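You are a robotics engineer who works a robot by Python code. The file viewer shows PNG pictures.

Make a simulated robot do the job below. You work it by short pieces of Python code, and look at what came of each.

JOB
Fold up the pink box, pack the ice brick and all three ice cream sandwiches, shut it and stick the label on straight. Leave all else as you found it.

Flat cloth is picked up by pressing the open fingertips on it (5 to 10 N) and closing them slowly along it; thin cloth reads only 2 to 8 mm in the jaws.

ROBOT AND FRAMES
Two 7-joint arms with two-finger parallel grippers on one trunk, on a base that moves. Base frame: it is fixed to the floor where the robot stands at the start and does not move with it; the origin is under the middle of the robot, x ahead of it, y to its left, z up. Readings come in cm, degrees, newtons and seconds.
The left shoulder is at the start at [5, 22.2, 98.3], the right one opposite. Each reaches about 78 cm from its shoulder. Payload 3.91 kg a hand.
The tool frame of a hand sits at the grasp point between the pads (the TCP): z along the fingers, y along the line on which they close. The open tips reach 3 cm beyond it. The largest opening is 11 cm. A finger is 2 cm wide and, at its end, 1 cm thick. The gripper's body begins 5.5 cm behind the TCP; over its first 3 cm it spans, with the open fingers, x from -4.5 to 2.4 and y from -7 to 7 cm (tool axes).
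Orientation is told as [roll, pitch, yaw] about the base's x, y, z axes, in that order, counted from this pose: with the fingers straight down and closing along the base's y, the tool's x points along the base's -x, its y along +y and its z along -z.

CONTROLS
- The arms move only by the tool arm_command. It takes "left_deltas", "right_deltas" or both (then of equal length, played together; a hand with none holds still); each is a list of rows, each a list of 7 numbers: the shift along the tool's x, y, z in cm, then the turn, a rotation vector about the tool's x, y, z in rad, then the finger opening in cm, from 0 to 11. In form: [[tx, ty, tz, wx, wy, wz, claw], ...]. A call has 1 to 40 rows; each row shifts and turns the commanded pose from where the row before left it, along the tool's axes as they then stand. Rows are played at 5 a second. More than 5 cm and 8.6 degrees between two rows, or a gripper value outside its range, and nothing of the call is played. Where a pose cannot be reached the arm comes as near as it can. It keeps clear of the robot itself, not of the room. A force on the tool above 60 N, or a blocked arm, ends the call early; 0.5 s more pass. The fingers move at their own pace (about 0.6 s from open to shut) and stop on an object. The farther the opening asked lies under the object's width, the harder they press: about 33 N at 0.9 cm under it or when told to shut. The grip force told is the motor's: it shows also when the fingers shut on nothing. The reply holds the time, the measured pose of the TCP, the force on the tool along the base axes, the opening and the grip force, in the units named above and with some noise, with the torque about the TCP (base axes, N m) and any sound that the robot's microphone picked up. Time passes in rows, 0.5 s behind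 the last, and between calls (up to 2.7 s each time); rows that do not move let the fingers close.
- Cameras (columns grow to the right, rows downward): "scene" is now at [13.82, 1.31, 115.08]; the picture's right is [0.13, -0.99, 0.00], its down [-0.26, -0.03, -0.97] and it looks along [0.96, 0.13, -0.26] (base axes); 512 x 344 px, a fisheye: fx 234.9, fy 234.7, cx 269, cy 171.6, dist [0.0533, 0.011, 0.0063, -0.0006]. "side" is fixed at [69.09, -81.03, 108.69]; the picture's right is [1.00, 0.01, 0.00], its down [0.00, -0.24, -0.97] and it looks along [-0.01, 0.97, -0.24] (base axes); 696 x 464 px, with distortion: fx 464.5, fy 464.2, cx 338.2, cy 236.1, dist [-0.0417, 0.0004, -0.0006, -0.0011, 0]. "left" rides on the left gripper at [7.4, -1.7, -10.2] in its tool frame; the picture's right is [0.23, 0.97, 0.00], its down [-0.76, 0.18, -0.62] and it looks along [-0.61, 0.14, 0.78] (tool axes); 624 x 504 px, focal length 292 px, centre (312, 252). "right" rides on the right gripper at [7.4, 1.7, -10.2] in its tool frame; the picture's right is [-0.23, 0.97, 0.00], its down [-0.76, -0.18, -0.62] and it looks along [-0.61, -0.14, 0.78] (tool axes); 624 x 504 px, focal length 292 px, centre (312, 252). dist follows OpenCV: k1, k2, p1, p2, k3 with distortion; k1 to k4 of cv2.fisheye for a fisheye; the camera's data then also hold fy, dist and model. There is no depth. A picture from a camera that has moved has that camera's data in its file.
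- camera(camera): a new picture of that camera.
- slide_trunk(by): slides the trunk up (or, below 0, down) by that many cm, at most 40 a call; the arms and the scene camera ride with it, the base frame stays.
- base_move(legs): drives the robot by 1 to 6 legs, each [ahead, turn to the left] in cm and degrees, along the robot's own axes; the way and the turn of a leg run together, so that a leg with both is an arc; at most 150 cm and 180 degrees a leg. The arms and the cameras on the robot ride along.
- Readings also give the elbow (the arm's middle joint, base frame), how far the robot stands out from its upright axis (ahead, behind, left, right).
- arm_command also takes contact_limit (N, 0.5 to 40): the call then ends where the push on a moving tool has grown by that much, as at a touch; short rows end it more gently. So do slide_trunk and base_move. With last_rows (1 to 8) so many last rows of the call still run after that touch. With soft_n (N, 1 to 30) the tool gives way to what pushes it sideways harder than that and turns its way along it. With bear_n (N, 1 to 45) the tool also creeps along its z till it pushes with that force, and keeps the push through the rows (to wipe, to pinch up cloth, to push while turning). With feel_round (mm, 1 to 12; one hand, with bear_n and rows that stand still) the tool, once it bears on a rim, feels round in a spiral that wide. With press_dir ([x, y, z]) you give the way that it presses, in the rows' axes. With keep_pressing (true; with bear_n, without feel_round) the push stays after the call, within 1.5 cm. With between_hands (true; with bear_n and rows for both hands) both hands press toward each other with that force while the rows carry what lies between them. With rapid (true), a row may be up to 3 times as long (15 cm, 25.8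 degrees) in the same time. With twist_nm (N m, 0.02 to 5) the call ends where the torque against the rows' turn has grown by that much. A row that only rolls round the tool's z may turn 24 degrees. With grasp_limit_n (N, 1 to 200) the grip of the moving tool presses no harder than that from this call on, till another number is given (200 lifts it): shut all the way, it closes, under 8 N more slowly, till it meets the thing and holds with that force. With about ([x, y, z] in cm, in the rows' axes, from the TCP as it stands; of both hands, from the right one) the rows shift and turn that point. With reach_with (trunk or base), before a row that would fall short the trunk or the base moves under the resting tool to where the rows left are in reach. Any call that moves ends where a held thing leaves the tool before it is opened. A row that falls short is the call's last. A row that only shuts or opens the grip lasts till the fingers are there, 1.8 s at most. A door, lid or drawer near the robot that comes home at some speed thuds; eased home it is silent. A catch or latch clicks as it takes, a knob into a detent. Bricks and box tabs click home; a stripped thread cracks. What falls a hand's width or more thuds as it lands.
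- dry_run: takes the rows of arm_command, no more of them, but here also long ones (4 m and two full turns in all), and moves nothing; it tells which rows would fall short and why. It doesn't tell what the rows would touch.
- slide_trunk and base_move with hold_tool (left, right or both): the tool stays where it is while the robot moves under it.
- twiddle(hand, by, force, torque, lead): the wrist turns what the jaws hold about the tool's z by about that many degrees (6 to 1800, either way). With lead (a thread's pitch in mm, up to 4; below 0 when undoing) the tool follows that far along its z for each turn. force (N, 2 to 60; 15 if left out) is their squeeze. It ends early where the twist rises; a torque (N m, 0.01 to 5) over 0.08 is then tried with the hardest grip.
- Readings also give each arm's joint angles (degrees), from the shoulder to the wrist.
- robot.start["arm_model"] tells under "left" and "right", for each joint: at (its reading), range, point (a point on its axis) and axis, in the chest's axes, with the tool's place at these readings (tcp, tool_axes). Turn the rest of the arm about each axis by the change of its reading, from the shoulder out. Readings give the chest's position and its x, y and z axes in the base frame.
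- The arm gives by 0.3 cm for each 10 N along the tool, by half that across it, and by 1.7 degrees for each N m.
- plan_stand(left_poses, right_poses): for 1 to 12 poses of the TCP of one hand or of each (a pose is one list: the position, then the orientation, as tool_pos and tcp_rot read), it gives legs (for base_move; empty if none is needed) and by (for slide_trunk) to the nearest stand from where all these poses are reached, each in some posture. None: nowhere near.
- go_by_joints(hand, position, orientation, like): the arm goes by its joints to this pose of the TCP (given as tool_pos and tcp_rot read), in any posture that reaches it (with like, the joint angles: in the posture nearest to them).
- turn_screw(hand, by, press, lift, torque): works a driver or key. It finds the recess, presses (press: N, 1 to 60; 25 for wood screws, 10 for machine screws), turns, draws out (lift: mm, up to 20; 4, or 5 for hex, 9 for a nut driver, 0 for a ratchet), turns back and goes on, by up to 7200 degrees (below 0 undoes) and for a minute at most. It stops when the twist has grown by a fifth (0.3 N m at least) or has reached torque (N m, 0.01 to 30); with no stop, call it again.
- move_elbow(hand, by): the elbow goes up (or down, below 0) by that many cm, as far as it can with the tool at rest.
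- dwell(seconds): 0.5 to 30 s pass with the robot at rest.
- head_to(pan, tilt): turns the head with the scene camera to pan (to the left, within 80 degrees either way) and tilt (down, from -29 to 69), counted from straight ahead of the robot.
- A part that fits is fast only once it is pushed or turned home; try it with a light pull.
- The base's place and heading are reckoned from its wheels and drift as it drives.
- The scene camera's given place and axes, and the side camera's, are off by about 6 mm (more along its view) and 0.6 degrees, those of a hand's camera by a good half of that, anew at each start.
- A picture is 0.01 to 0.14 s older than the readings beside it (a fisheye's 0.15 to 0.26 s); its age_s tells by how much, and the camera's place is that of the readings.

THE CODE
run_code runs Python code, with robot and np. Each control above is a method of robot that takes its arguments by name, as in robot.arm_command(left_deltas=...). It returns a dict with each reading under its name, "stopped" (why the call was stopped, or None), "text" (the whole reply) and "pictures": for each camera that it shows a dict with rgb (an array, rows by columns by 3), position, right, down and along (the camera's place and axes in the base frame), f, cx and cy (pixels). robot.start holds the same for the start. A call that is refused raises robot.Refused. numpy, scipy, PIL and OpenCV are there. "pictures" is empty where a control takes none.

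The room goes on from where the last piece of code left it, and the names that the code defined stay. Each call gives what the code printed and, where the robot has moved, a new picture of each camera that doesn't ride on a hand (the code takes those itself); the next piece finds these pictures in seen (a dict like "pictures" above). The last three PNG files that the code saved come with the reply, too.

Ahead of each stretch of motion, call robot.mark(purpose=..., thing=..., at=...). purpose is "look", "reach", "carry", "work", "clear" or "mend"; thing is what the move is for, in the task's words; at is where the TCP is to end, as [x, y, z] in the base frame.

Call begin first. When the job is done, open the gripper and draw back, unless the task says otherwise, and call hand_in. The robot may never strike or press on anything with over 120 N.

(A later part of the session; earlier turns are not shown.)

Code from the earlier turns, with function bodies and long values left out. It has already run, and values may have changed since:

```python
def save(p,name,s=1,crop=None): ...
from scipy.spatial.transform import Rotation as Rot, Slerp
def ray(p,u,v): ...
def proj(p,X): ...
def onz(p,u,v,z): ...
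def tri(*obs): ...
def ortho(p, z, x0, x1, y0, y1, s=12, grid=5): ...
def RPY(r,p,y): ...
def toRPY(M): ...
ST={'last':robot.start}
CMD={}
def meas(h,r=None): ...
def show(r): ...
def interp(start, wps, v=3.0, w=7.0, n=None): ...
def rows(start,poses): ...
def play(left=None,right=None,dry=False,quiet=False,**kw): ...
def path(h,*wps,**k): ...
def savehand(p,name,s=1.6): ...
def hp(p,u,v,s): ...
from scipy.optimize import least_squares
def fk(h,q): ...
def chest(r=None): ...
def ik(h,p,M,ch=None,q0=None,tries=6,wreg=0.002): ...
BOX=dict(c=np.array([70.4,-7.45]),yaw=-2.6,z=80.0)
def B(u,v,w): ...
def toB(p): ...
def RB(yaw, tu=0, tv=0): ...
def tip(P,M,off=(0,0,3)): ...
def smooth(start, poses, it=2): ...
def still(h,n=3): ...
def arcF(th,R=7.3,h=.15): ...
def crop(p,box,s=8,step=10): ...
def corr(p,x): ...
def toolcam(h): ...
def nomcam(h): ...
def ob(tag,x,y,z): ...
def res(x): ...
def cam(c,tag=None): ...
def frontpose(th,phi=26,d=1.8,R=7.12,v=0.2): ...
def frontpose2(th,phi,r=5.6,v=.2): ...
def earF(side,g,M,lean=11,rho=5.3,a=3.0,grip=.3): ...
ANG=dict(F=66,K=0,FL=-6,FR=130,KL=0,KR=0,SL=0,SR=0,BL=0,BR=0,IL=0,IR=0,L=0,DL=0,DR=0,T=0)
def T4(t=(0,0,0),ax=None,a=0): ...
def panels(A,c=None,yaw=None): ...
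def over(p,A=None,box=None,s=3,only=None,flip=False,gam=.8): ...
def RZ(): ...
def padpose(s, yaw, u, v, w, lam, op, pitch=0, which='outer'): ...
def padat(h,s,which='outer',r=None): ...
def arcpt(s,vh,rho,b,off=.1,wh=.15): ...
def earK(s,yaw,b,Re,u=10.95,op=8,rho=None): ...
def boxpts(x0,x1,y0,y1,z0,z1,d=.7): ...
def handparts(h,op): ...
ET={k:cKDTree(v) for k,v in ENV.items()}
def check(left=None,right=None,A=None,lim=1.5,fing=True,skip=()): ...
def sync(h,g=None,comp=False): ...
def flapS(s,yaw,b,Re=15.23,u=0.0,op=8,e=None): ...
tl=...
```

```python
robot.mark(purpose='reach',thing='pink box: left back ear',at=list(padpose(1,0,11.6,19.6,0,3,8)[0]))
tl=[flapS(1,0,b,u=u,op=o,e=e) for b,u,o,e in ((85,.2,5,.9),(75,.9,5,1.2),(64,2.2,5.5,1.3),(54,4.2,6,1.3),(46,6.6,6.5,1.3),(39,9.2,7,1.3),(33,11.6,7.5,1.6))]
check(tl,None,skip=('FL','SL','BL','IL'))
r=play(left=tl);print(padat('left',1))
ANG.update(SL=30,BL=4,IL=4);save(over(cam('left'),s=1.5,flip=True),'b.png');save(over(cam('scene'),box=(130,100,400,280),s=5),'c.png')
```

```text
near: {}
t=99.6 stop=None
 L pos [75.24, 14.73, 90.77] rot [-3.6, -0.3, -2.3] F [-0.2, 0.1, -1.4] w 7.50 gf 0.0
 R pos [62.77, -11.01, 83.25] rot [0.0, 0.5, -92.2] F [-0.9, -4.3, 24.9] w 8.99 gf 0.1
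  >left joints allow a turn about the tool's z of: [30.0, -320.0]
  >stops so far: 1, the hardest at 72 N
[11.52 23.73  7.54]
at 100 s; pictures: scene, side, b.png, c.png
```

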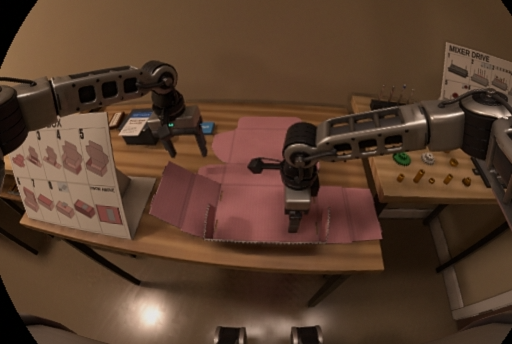

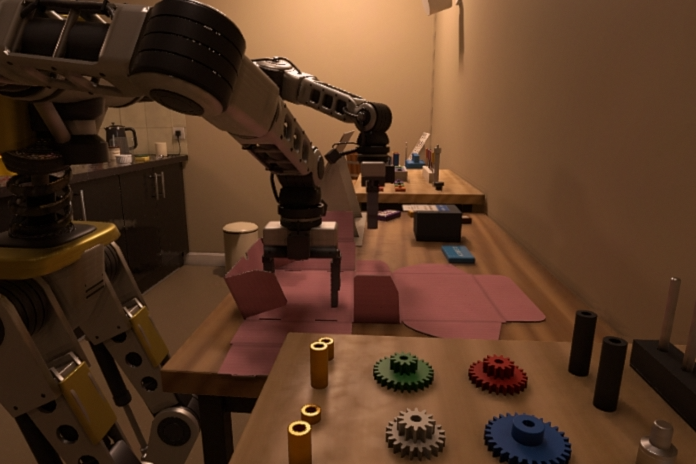

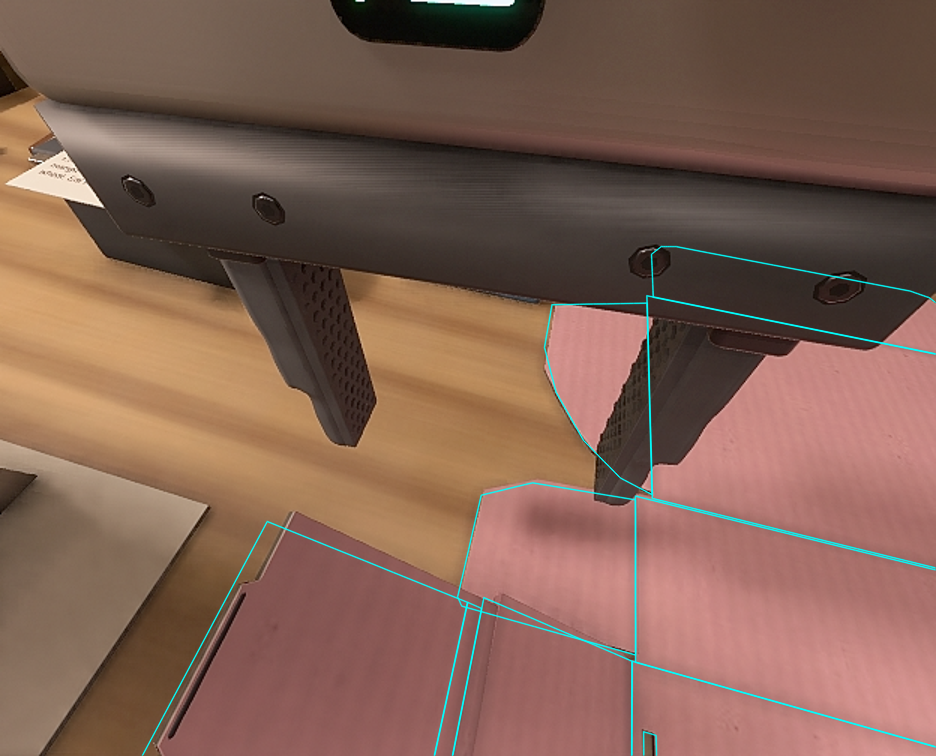

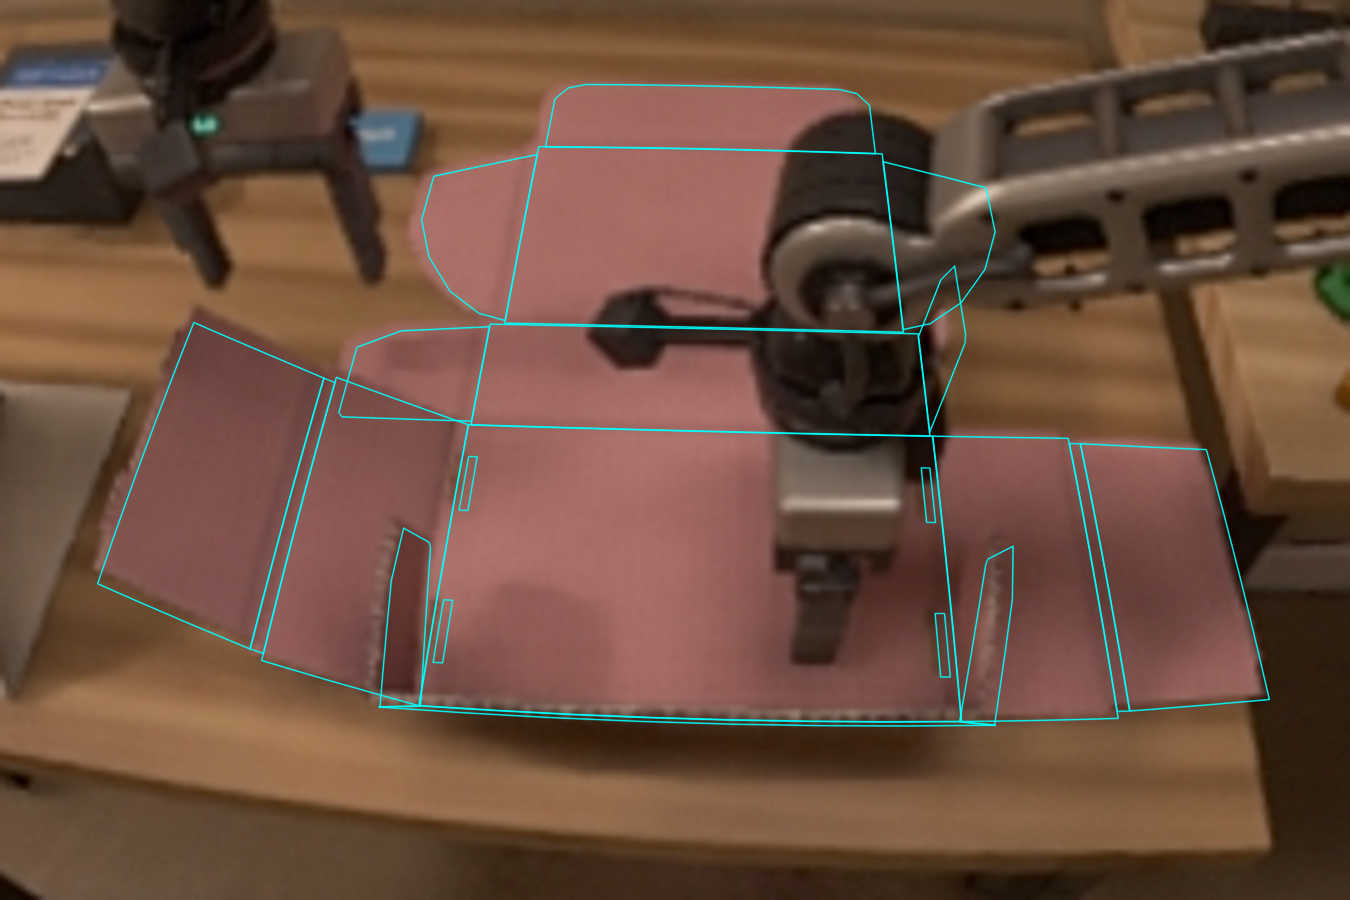

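```python
ANG.update(SL=35,BL=4,IL=4,FL=86);sync('left',7.5)
def earK2(s,yaw,b,u=11.5,op=8,rho=None,lam=None):
    e=np.interp(b,[0,30,60,95],[.5,.48,.42,.36]);lam=np.interp(b,[0,10,65],[2.5,3,30]) if lam is None else lam
    v,w=arcpt(s,12.08,7.48-e if rho is None else rho,b,off=.1 if rho is None else .17)
    return padpose(s,yaw,u,v,w-.04,lam,op)
t1=path('left',padpose(1,0,11.6,20.4,2,2.5,8)+(3,),padpose(1,0,11.5,20.05,.4,2.5,8)+(2,),padpose(1,0,11.5,19.8,0,2.5,8)+(2,),earK2(1,0,0)+(3,))
t2=[earK2(1,0,b) for b in (1.5,4,8,14,21,28,35,42,50,59,68,77,86,95,103)]
t2+=[earK2(1,0,b,op=o,rho=q) for b,o,q in ((111,7.5,6.8),(120,6.5,6.4),(130,5.5,6.0),(141,4.5,5.8),(152,3.5,5.8),(160,3,5.8),(165,3,5.8),(168,3,5.8),(168,3,5.8))]
check(t1+t2,None);play(left=t1+t2,dry=True)
r=play(left=t1+[t1[-1]]*2);print(padat('left',1))
```

```text
near: {}
every row is in reach
t=102.0 stop=None
 L pos [75.13, 10.07, 83.15] rot [-1.9, 0.0, -1.8] F [1.3, 5.5, 2.5] w 8.09 gf 2.5
 R pos [62.77, -11.0, 83.25] rot [-0.1, 0.4, -92.2] F [-2.4, -4.0, 24.1] w 8.99 gf 0.0
  >left joints allow a turn about the tool's z of: [30.0, -320.0]
  >stops so far: 1, the hardest at 72 N
[11.53 19.46  0.02]
at 102 s; pictures: scene, side
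```

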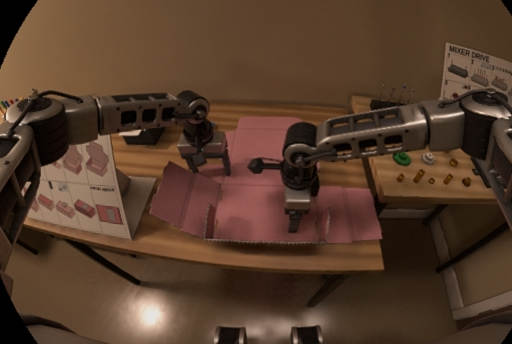

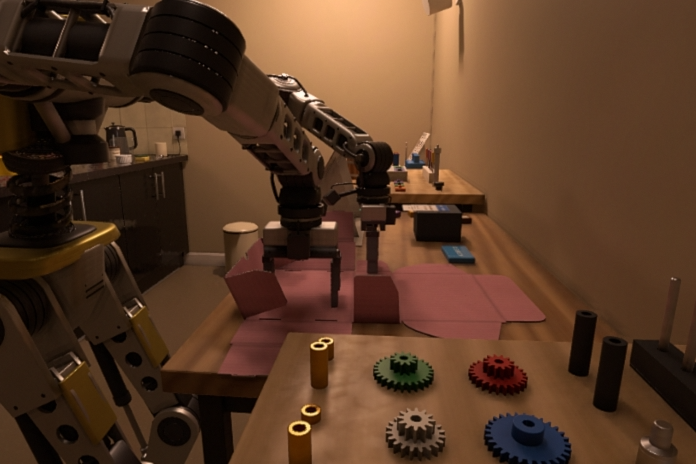

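```python
def armclear(h,r=None):
    r=r or ST['last'];c,A=chest(r);pts=fk(h,r[h+'_joint angles'])[2]@A.T+c
    seg=np.concatenate([np.linspace(pts[1],pts[3],15),np.linspace(pts[3],pts[5],15)])
    print(h,'elbow',pts[3].round(0),'wrist',pts[5].round(0),{k:round(float(t.query(seg)[0].min()),1) for k,t in ET.items()},'q',r[h+'_joint angles'])
armclear('left')
robot.mark(purpose='work',thing='pink box: fold the left back ear',at=list(t2[-1][0]))
r=play(left=t2[:9]);armclear('left')
if abs(r['left_force'][1])+abs(r['left_force'][2])>2.5:
    r=play(left=t2[9:]);armclear('left');ANG.update(KL=168)
save(over(cam('left'),s=1.5,flip=True),'b.png')
```

```text
left elbow [ 55.  28. 114.] wrist [ 75.  11. 102.] {'card': 10.5, 'neighbour': 47.1, 'printer': 28.1} q [83.6, 24.3, -112.1, 68.7, -84.8, 63.7, -137.5]
t=104.3 stop=None
 L pos [75.03, 8.73, 89.69] rot [-22.5, 0.0, -2.2] F [-0.7, 1.2, -1.0] w 8.04 gf 0.0
 R pos [62.77, -11.01, 83.25] rot [0.1, 0.5, -92.1] F [-1.2, -3.8, 24.9] w 8.99 gf 0.1
  >left joints allow a turn about the tool's z of: [20.0, -340.0]
  >stops so far: 1, the hardest at 72 N
left elbow [ 53.  33. 115.] wrist [ 75.  16. 107.] {'card': 7.8, 'neighbour': 54.0, 'printer': 27.6} q [85.2, 34.9, -103.0, 75.2, -69.7, 60.8, -149.0]
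at 104 s; pictures: scene, side, b.png
```

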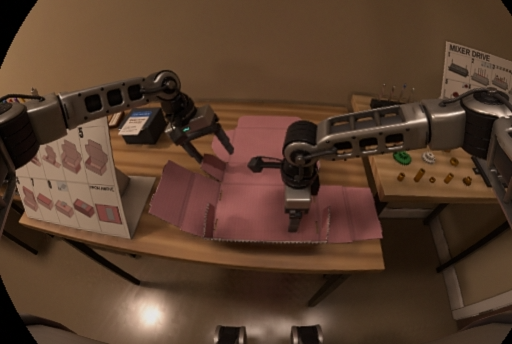

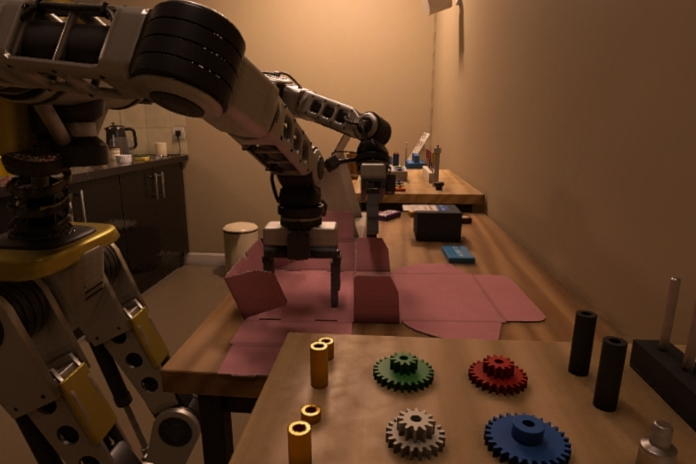

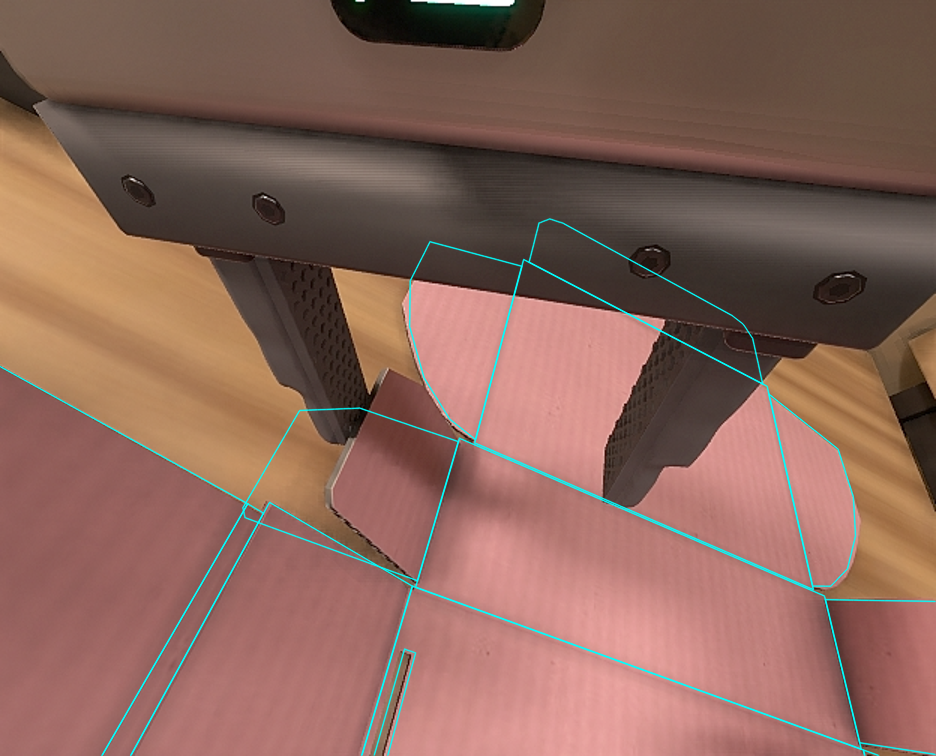

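```python
t2=[earK2(1,0,b,op=o,rho=q,lam=l) for b,o,q,l in ((58,7.5,6.8,22),(69,7,6.5,22),(81,6.3,6.2,22),(94,5.6,6,22),(107,5,5.8,22),(120,4.4,5.8,21),(133,3.8,5.8,20),(146,3.3,5.8,18),(157,3,5.8,16),(165,3,5.8,15),(169,3,5.8,15),(169,3,5.8,15))]
check(t2,None,skip=('KL',))
r=play(left=t2);armclear('left');ANG.update(KL=168);save(over(cam('left'),s=1.5,flip=True),'a.png')
def pinchK(th,op=0,a=4.3,b=6.1,pitch=None,lam=None):
    t=np.radians(th);pitch=np.interp(th,[0,90],[4,-26]) if pitch is None else pitch;lam=np.interp(th,[0,90],[0,0]) if lam is None else lam
    M=RB(0,-lam,pitch);return (tip(B(8+a*np.cos(t)-b*np.sin(t),11.95,.15+a*np.sin(t)+b*np.cos(t)),M,(0,0,1.65)),M,op)
ths=[0,3,8,15,23,31,39,47,55,63,71,78,84,88]
check([pinchK(t,.3) for t in ths],None,A=lambda i:dict(ANG,K=ths[i],KL=90),skip=('KL',))
```

```text
near: {'right cam-LEFT': (0.2, 10)}
t=106.7 stop=None
 L pos [74.61, 0.24, 84.6] rot [-15.0, -0.1, -2.4] F [0.6, -0.3, 1.1] w 2.97 gf 0.1
 R pos [62.77, -11.0, 83.25] rot [0.1, 0.5, -92.1] F [-1.8, -3.9, 24.5] w 9.00 gf 0.1
  >left joints allow a turn about the tool's z of: [30.0, -320.0]
  >stops so far: 1, the hardest at 72 N
left elbow [ 56.  25. 113.] wrist [ 75.   5. 103.] {'card': 13.3, 'neighbour': 42.4, 'printer': 32.5} q [82.2, 18.2, -107.4, 67.3, -77.6, 58.2, -137.1]
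near: {'right cam-LEFT': (0.3, 13), 'right body-K': (1.3, 13), 'right body-L': (1.2, 13)}
at 107 s; pictures: scene, side, a.png
```

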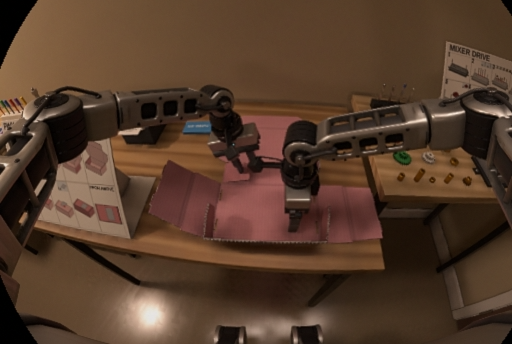

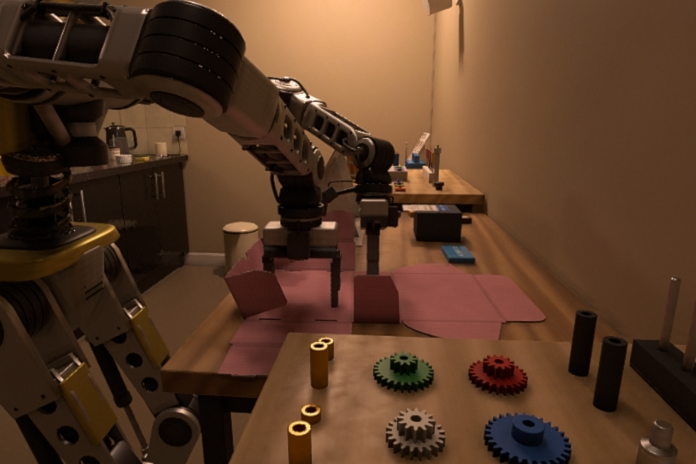

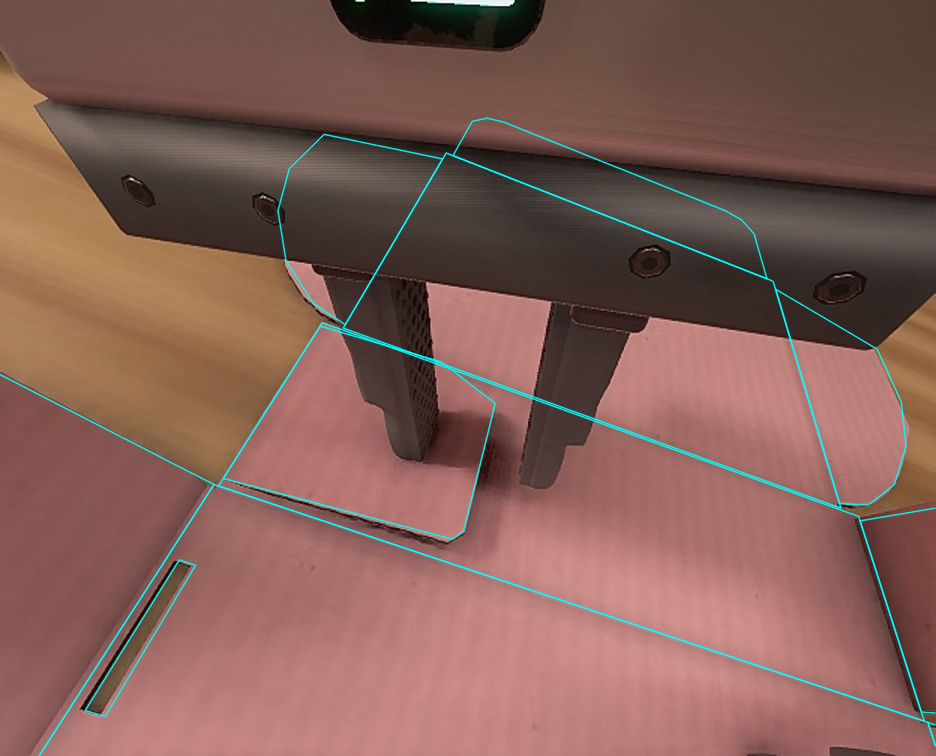

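```python
robot.mark(purpose='reach',thing='pink box: pinch the left back ear',at=list(pinchK(0)[0]))
tl=[earK2(1,0,b,u=u,op=o,rho=q,lam=l) for b,u,o,q,l in ((160,11.6,3,5.7,15),(144,11.8,3,5.5,12),(126,12,2.7,5.3,8),(108,12.2,2.2,5,4))]
tl+=[pinchK(0,1.4),pinchK(0,1.0)]
r=play(left=tl,quiet=True)
r=play(left=[pinchK(0,0)]*4,grasp_limit_n=16);ANG.update(KL=90)
save(over(cam('left'),s=1.5,flip=True),'a.png')
```

```text
t=110.0 stop=None
 L pos [75.81, 6.54, 87.84] rot [0.2, 4.0, -2.2] F [-0.3, 1.0, -0.6] w 0.22 gf 17.2
 R pos [62.77, -11.0, 83.25] rot [0.1, 0.5, -92.1] F [-0.6, -3.5, 24.2] w 9.00 gf 0.0
  >left joints allow a turn about the tool's z of: [30.0, -320.0]
  >stops so far: 1, the hardest at 72 N
at 110 s; pictures: scene, side, a.png
```

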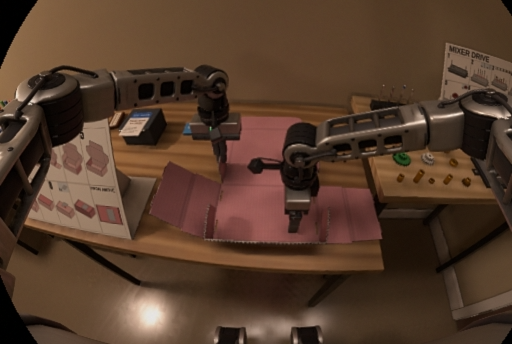

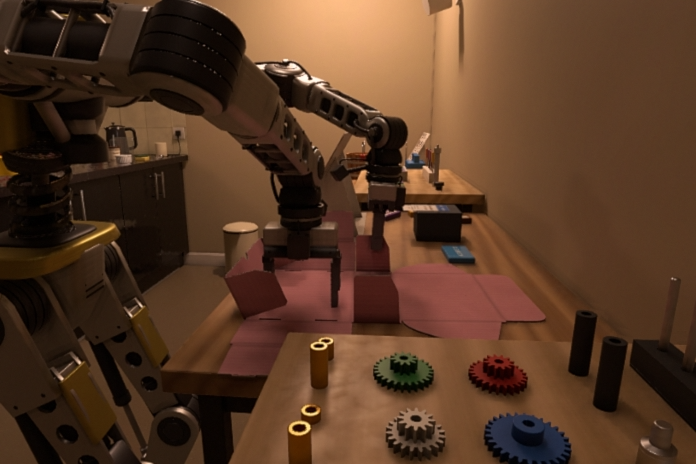

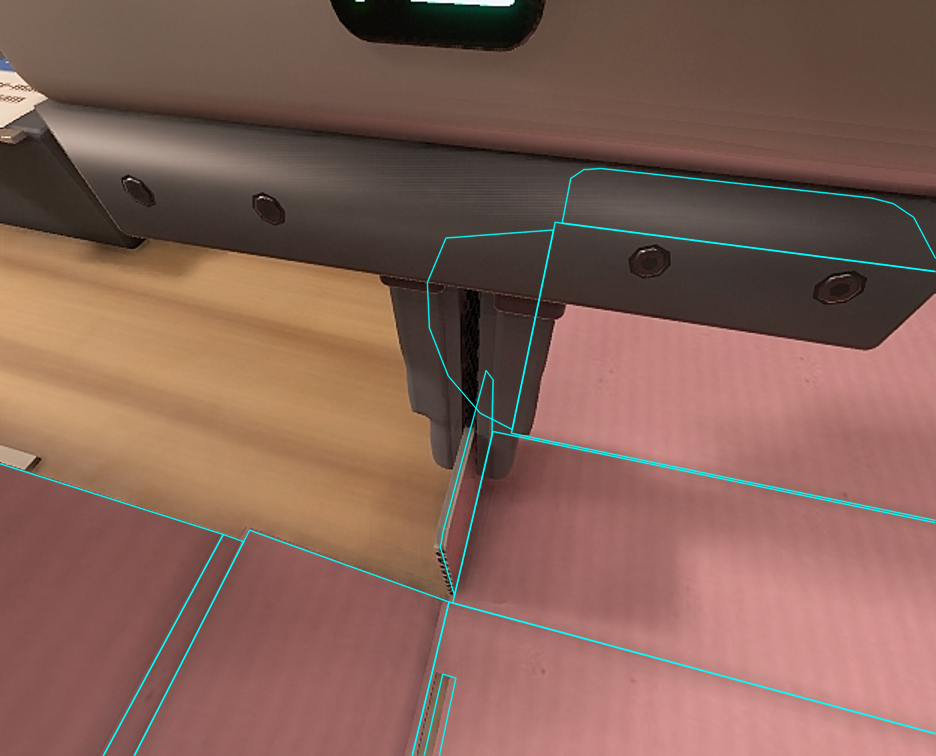

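```python
robot.mark(purpose='work',thing='pink box: fold the back wall up',at=list(pinchK(88)[0]))
r=play(left=[pinchK(t) for t in (2,6,12,19,26,33,40,47,53,55,55,55)]);print(r['left_moment'])
ANG.update(K=52);save(over(cam('left'),s=1.5,flip=True),'a.png');save(over(cam('side'),box=(200,120,560,390),s=3.5),'b.png')
```

```text
t=112.5 stop=None
 L pos [68.94, 6.95, 89.03] rot [0.5, -15.2, -1.6] F [8.4, 4.5, 3.3] w 0.24 gf 15.8
 R pos [62.68, -10.82, 83.23] rot [-0.1, 0.4, -91.1] F [-5.7, -3.7, 22.9] w 8.99 gf 0.2
  >left joints allow a turn about the tool's z of: [70.0, -320.0]
  >stops so far: 1, the hardest at 72 N
[0.22, -0.39, 0.25]
at 113 s; pictures: scene, side, a.png, b.png
```

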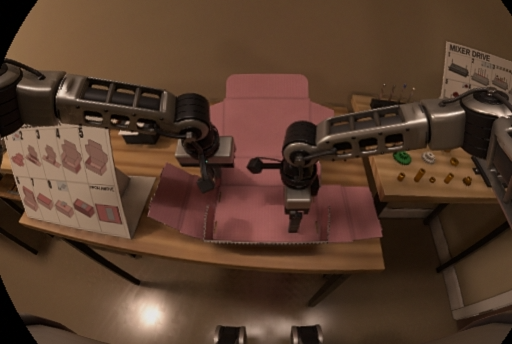

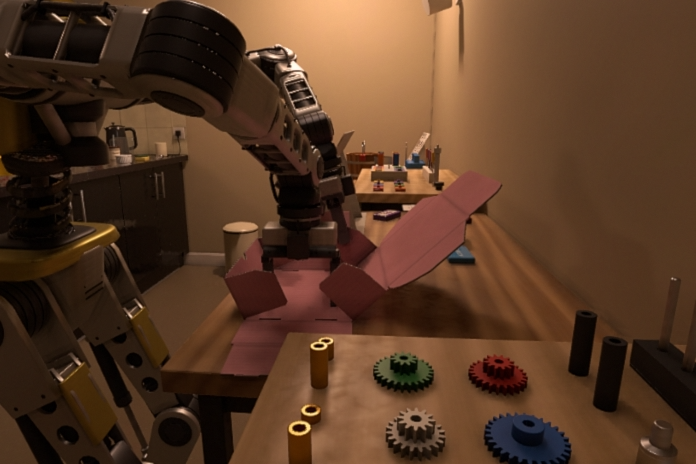

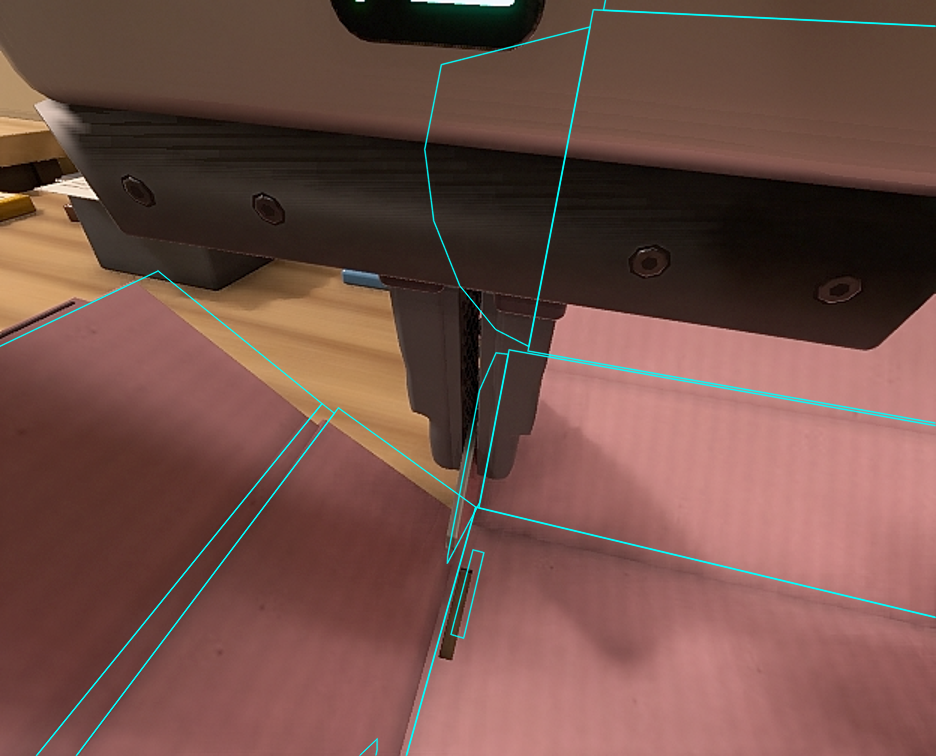

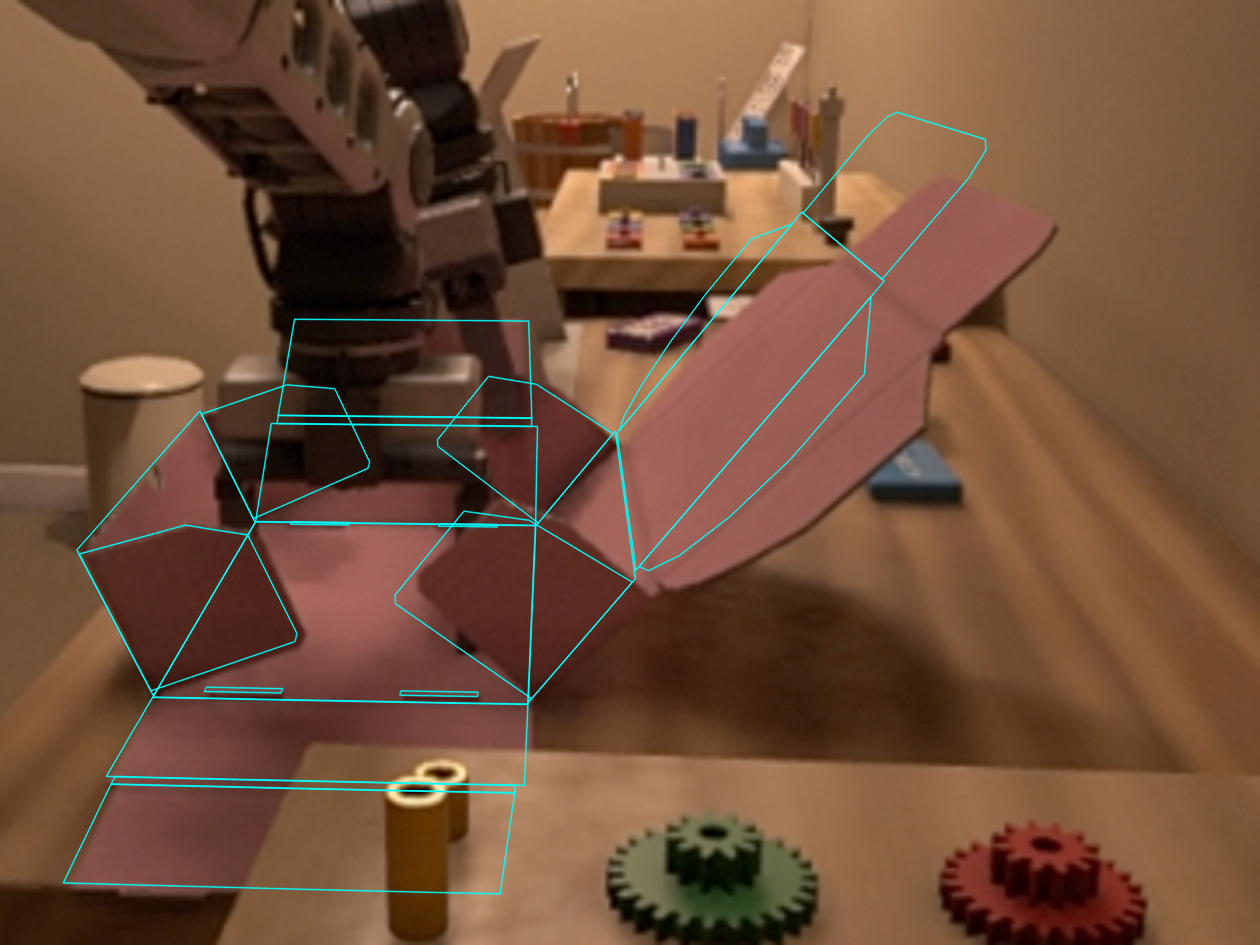

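```python
def fit(obs,keys,A=None,pose=True,apply=True,prior=.02):
    # obs: (pic,(u,v),panel,i) point or (pic,(u,v),panel,i,j) point on the edge i-j
    A=dict(A or ANG);x0=np.r_[BOX['c'],BOX['yaw'],[A[k] for k in keys]].astype(float)
    def f(x):
        A2=dict(A,**dict(zip(keys,x[3:])));P=panels(A2,x[:2] if pose else None,x[2] if pose else None);o=[]
        for ob_ in obs:
            p,uv,n,i=ob_[:4]
            if len(ob_)==4: o+=list(proj(p,P[n][i])[0]-uv)
            else:
                o0,d=ray(p,*uv);a,b=P[n][i],P[n][ob_[4]];nn=np.cross(a-o0,b-o0);o.append(p['f']*(nn@d)/np.linalg.norm(nn))
        return np.r_[o,prior*(x-x0)]
    s=least_squares(f,x0,loss='soft_l1');print('fit',s.x,'res',s.fun[:-len(x0)].round(1))
    if apply:
        if pose: BOX['c']=s.x[:2].copy();BOX['yaw']=float(s.x[2])
        ANG.update(dict(zip(keys,map(float,s.x[3:]))))
def px(x,y,s=1.5,flip=False,box=(0,0)):
    u,v=x/s-.5+box[0],y/s-.5+box[1]
    return np.array([623-u,503-v]) if flip else np.array([u,v])
pl=cam('left');pr=cam('right');sd=cam('side')
save(pr,'a.png',2);savehand(pl,'b.png',2)
```

```text
at 113 s; pictures: a.png, b.png
```

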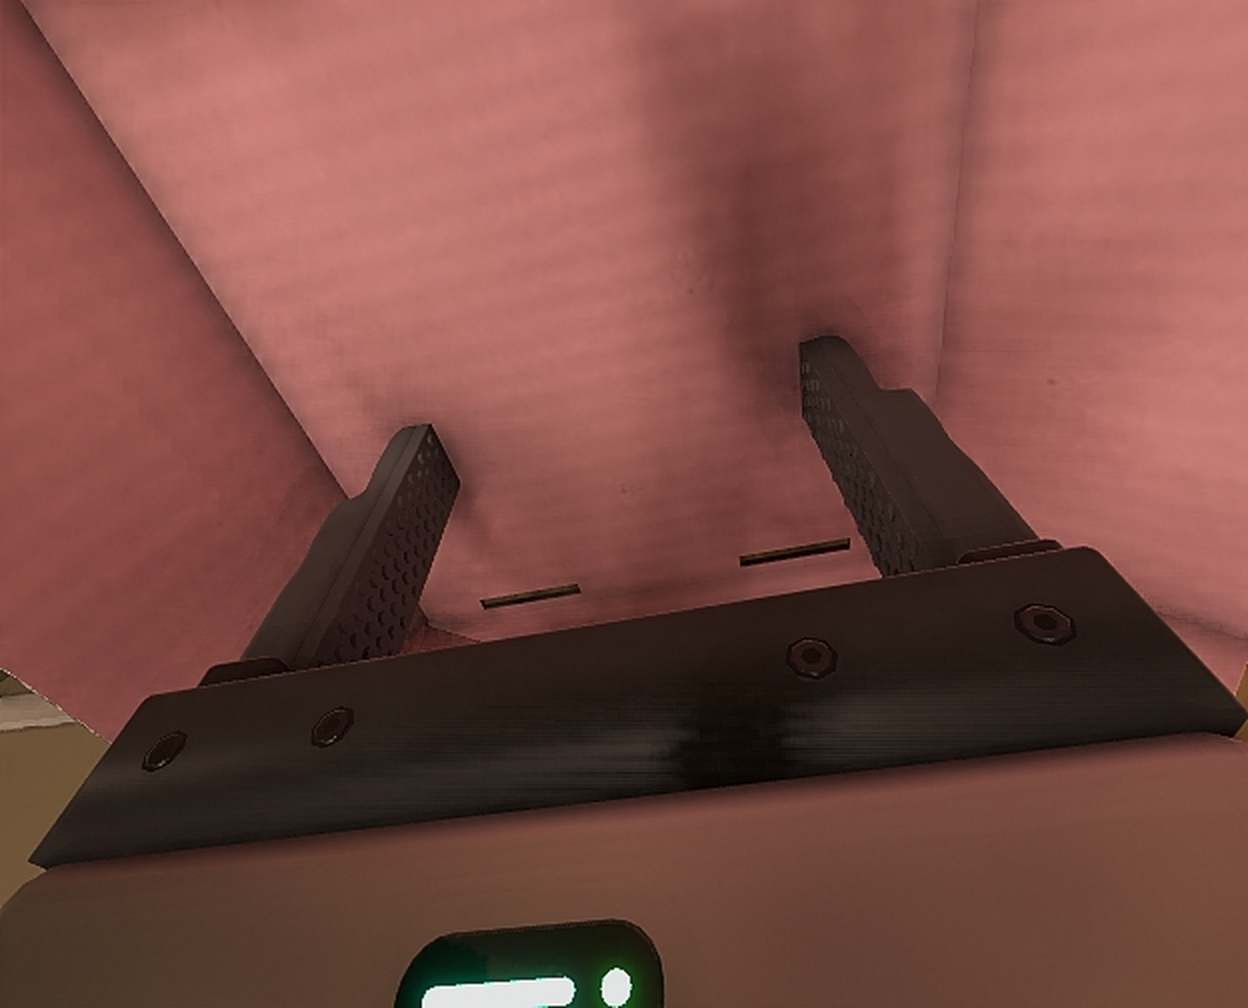

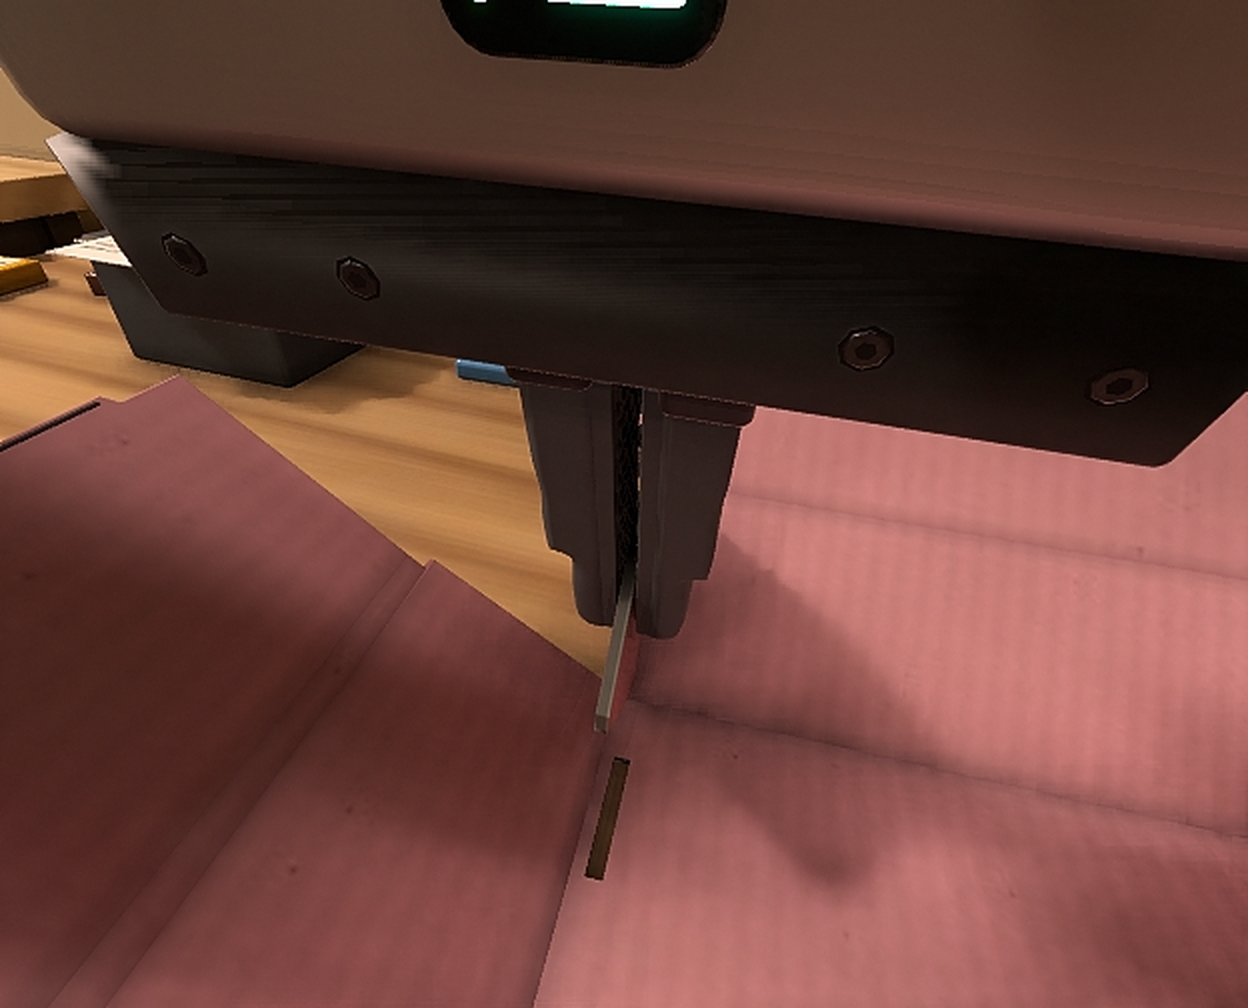

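```python
fit([(pl,px(630,759,2,1),'slot11',1),(pl,px(615,757,2,1),'slot11',2),(pl,px(602,880,2,1),'slot11',0),(pl,px(585,877,2,1),'slot11',3),
 (pr,px(740,555,2),'slot-11',0),(pr,px(849,538,2),'slot-11',1),(pr,px(579,584,2),'slot-1-1',0),(pr,px(481,600,2),'slot-1-1',1),
 (pl,px(750,497,2,1),'K',1,2),(pl,px(1240,580,2,1),'K',1,2),(pl,px(601,716,2,1),'KL',2),(pl,px(432,561,2,1),'SL',1),(pl,px(181,376,2,1),'IL',1),
 (sd,px(418,575,3.5,0,(200,120))-[0,1.2],'KR',2),(sd,px(652,597,3.5,0,(200,120))-[0,1.2],'K',1)],['K','KL','SL','BL','KR'])
p,M=meas('left');q=toB(p+M@[0,0,1.65]);t=np.radians(ANG['K']);d=q-[8,0,.15]
print(q,'a',d[0]*np.cos(t)+d[2]*np.sin(t),'b',-d[0]*np.sin(t)+d[2]*np.cos(t),'cmd',toB(CMD['left'][0]+CMD['left'][1]@[0,0,1.65]))
save(over(pl,s=1.5,flip=True),'a.png');save(over(sd,box=(200,120,560,390),s=3.5),'b.png')
```

```text
fit [62.63 -4.94 -0.3  43.01 91.31 36.3   2.26 88.97] res [-1.4  0.4 -1.3  1.1 -2.3 -0.8 -2.   0.  -0.6 -0.7  0.6 -2.2 -0.9 -0.6 -0.9  0.3 -0.3 -1.1 -0.   0.1  1.2  0.4  8.   0.5 -0.5 -0.   0.6 -0.3]
[ 6.68 11.93  7.44] a 4.009197821673909 b 6.2264151311384515 cmd [ 6.23 11.71  7.17]
at 113 s; pictures: a.png, b.png
```

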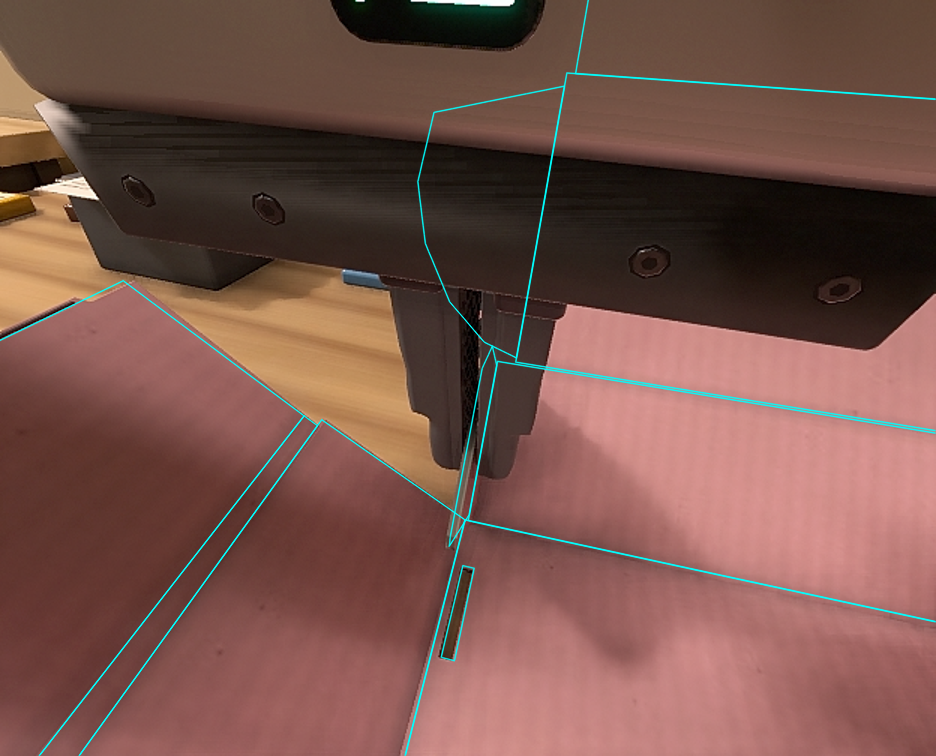

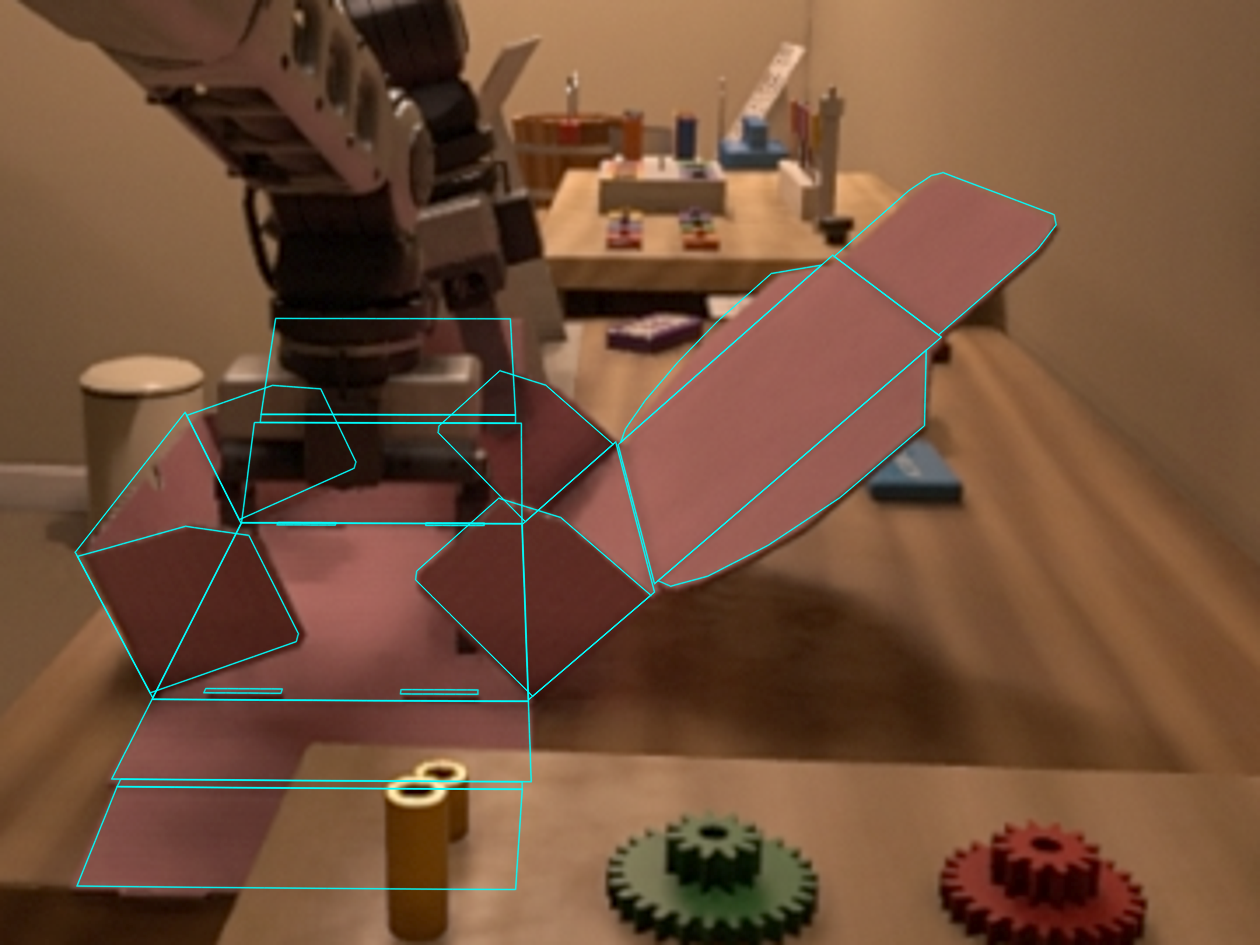

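```python
ths=[50,55,61,67,73,79,84,87,87,87]
tl=[pinchK(t,0,a=4.0,b=6.15,pitch=np.interp(t,[48,88],[-15,-27])) for t in ths]
p,M,g=CMD['right'];T=p+M@[0,0,3];tr=[]
for a in (1.5,3.5,5.5,7.5,9,10,10,10,10,10):
    M2=RZ()@Rot.from_euler('x',a,degrees=True).as_matrix()@RZ().T@M;tr.append((tip(T,M2),M2,g))
check(tl,[(a+[0,0,.9],b,c) for a,b,c in tr],A=lambda i:dict(ANG,K=ths[i]-3,KL=90),skip=('KL',))
```

```text
near: {'right cam-LEFT': (0.7, 0), 'right body-KR': (0.8, 5)}
at 113 s; pictures: none, as the robot has not moved
```

```python
r=play(left=tl,right=tr,grasp_limit_n=10);print(r['left_moment'])
ANG.update(K=82);pl=cam('left');sd=cam('side');pr=cam('right')
save(over(pl,s=2,flip=True),'a.png');save(over(sd,box=(200,100,500,390),s=4),'b.png');save(over(pr,s=2),'c.png')
```

```text
t=114.7 stop=None
 L pos [64.27, 6.96, 86.21] rot [0.1, -27.4, -0.1] F [3.2, 1.7, 4.6] w 0.25 gf 10.3
 R pos [62.72, -11.32, 83.33] rot [-0.1, 10.3, -91.2] F [-7.3, -3.5, 25.7] w 9.03 gf 0.0
  >left joints allow a turn about the tool's z of: [110.0, -300.0]
  >right joints allow a turn about the tool's z of: [190.0, -150.0]
  >stops so far: 1, the hardest at 72 N
[0.07, -0.24, 0.07]
at 115 s; pictures: scene, side, a.png, b.png, c.png
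```

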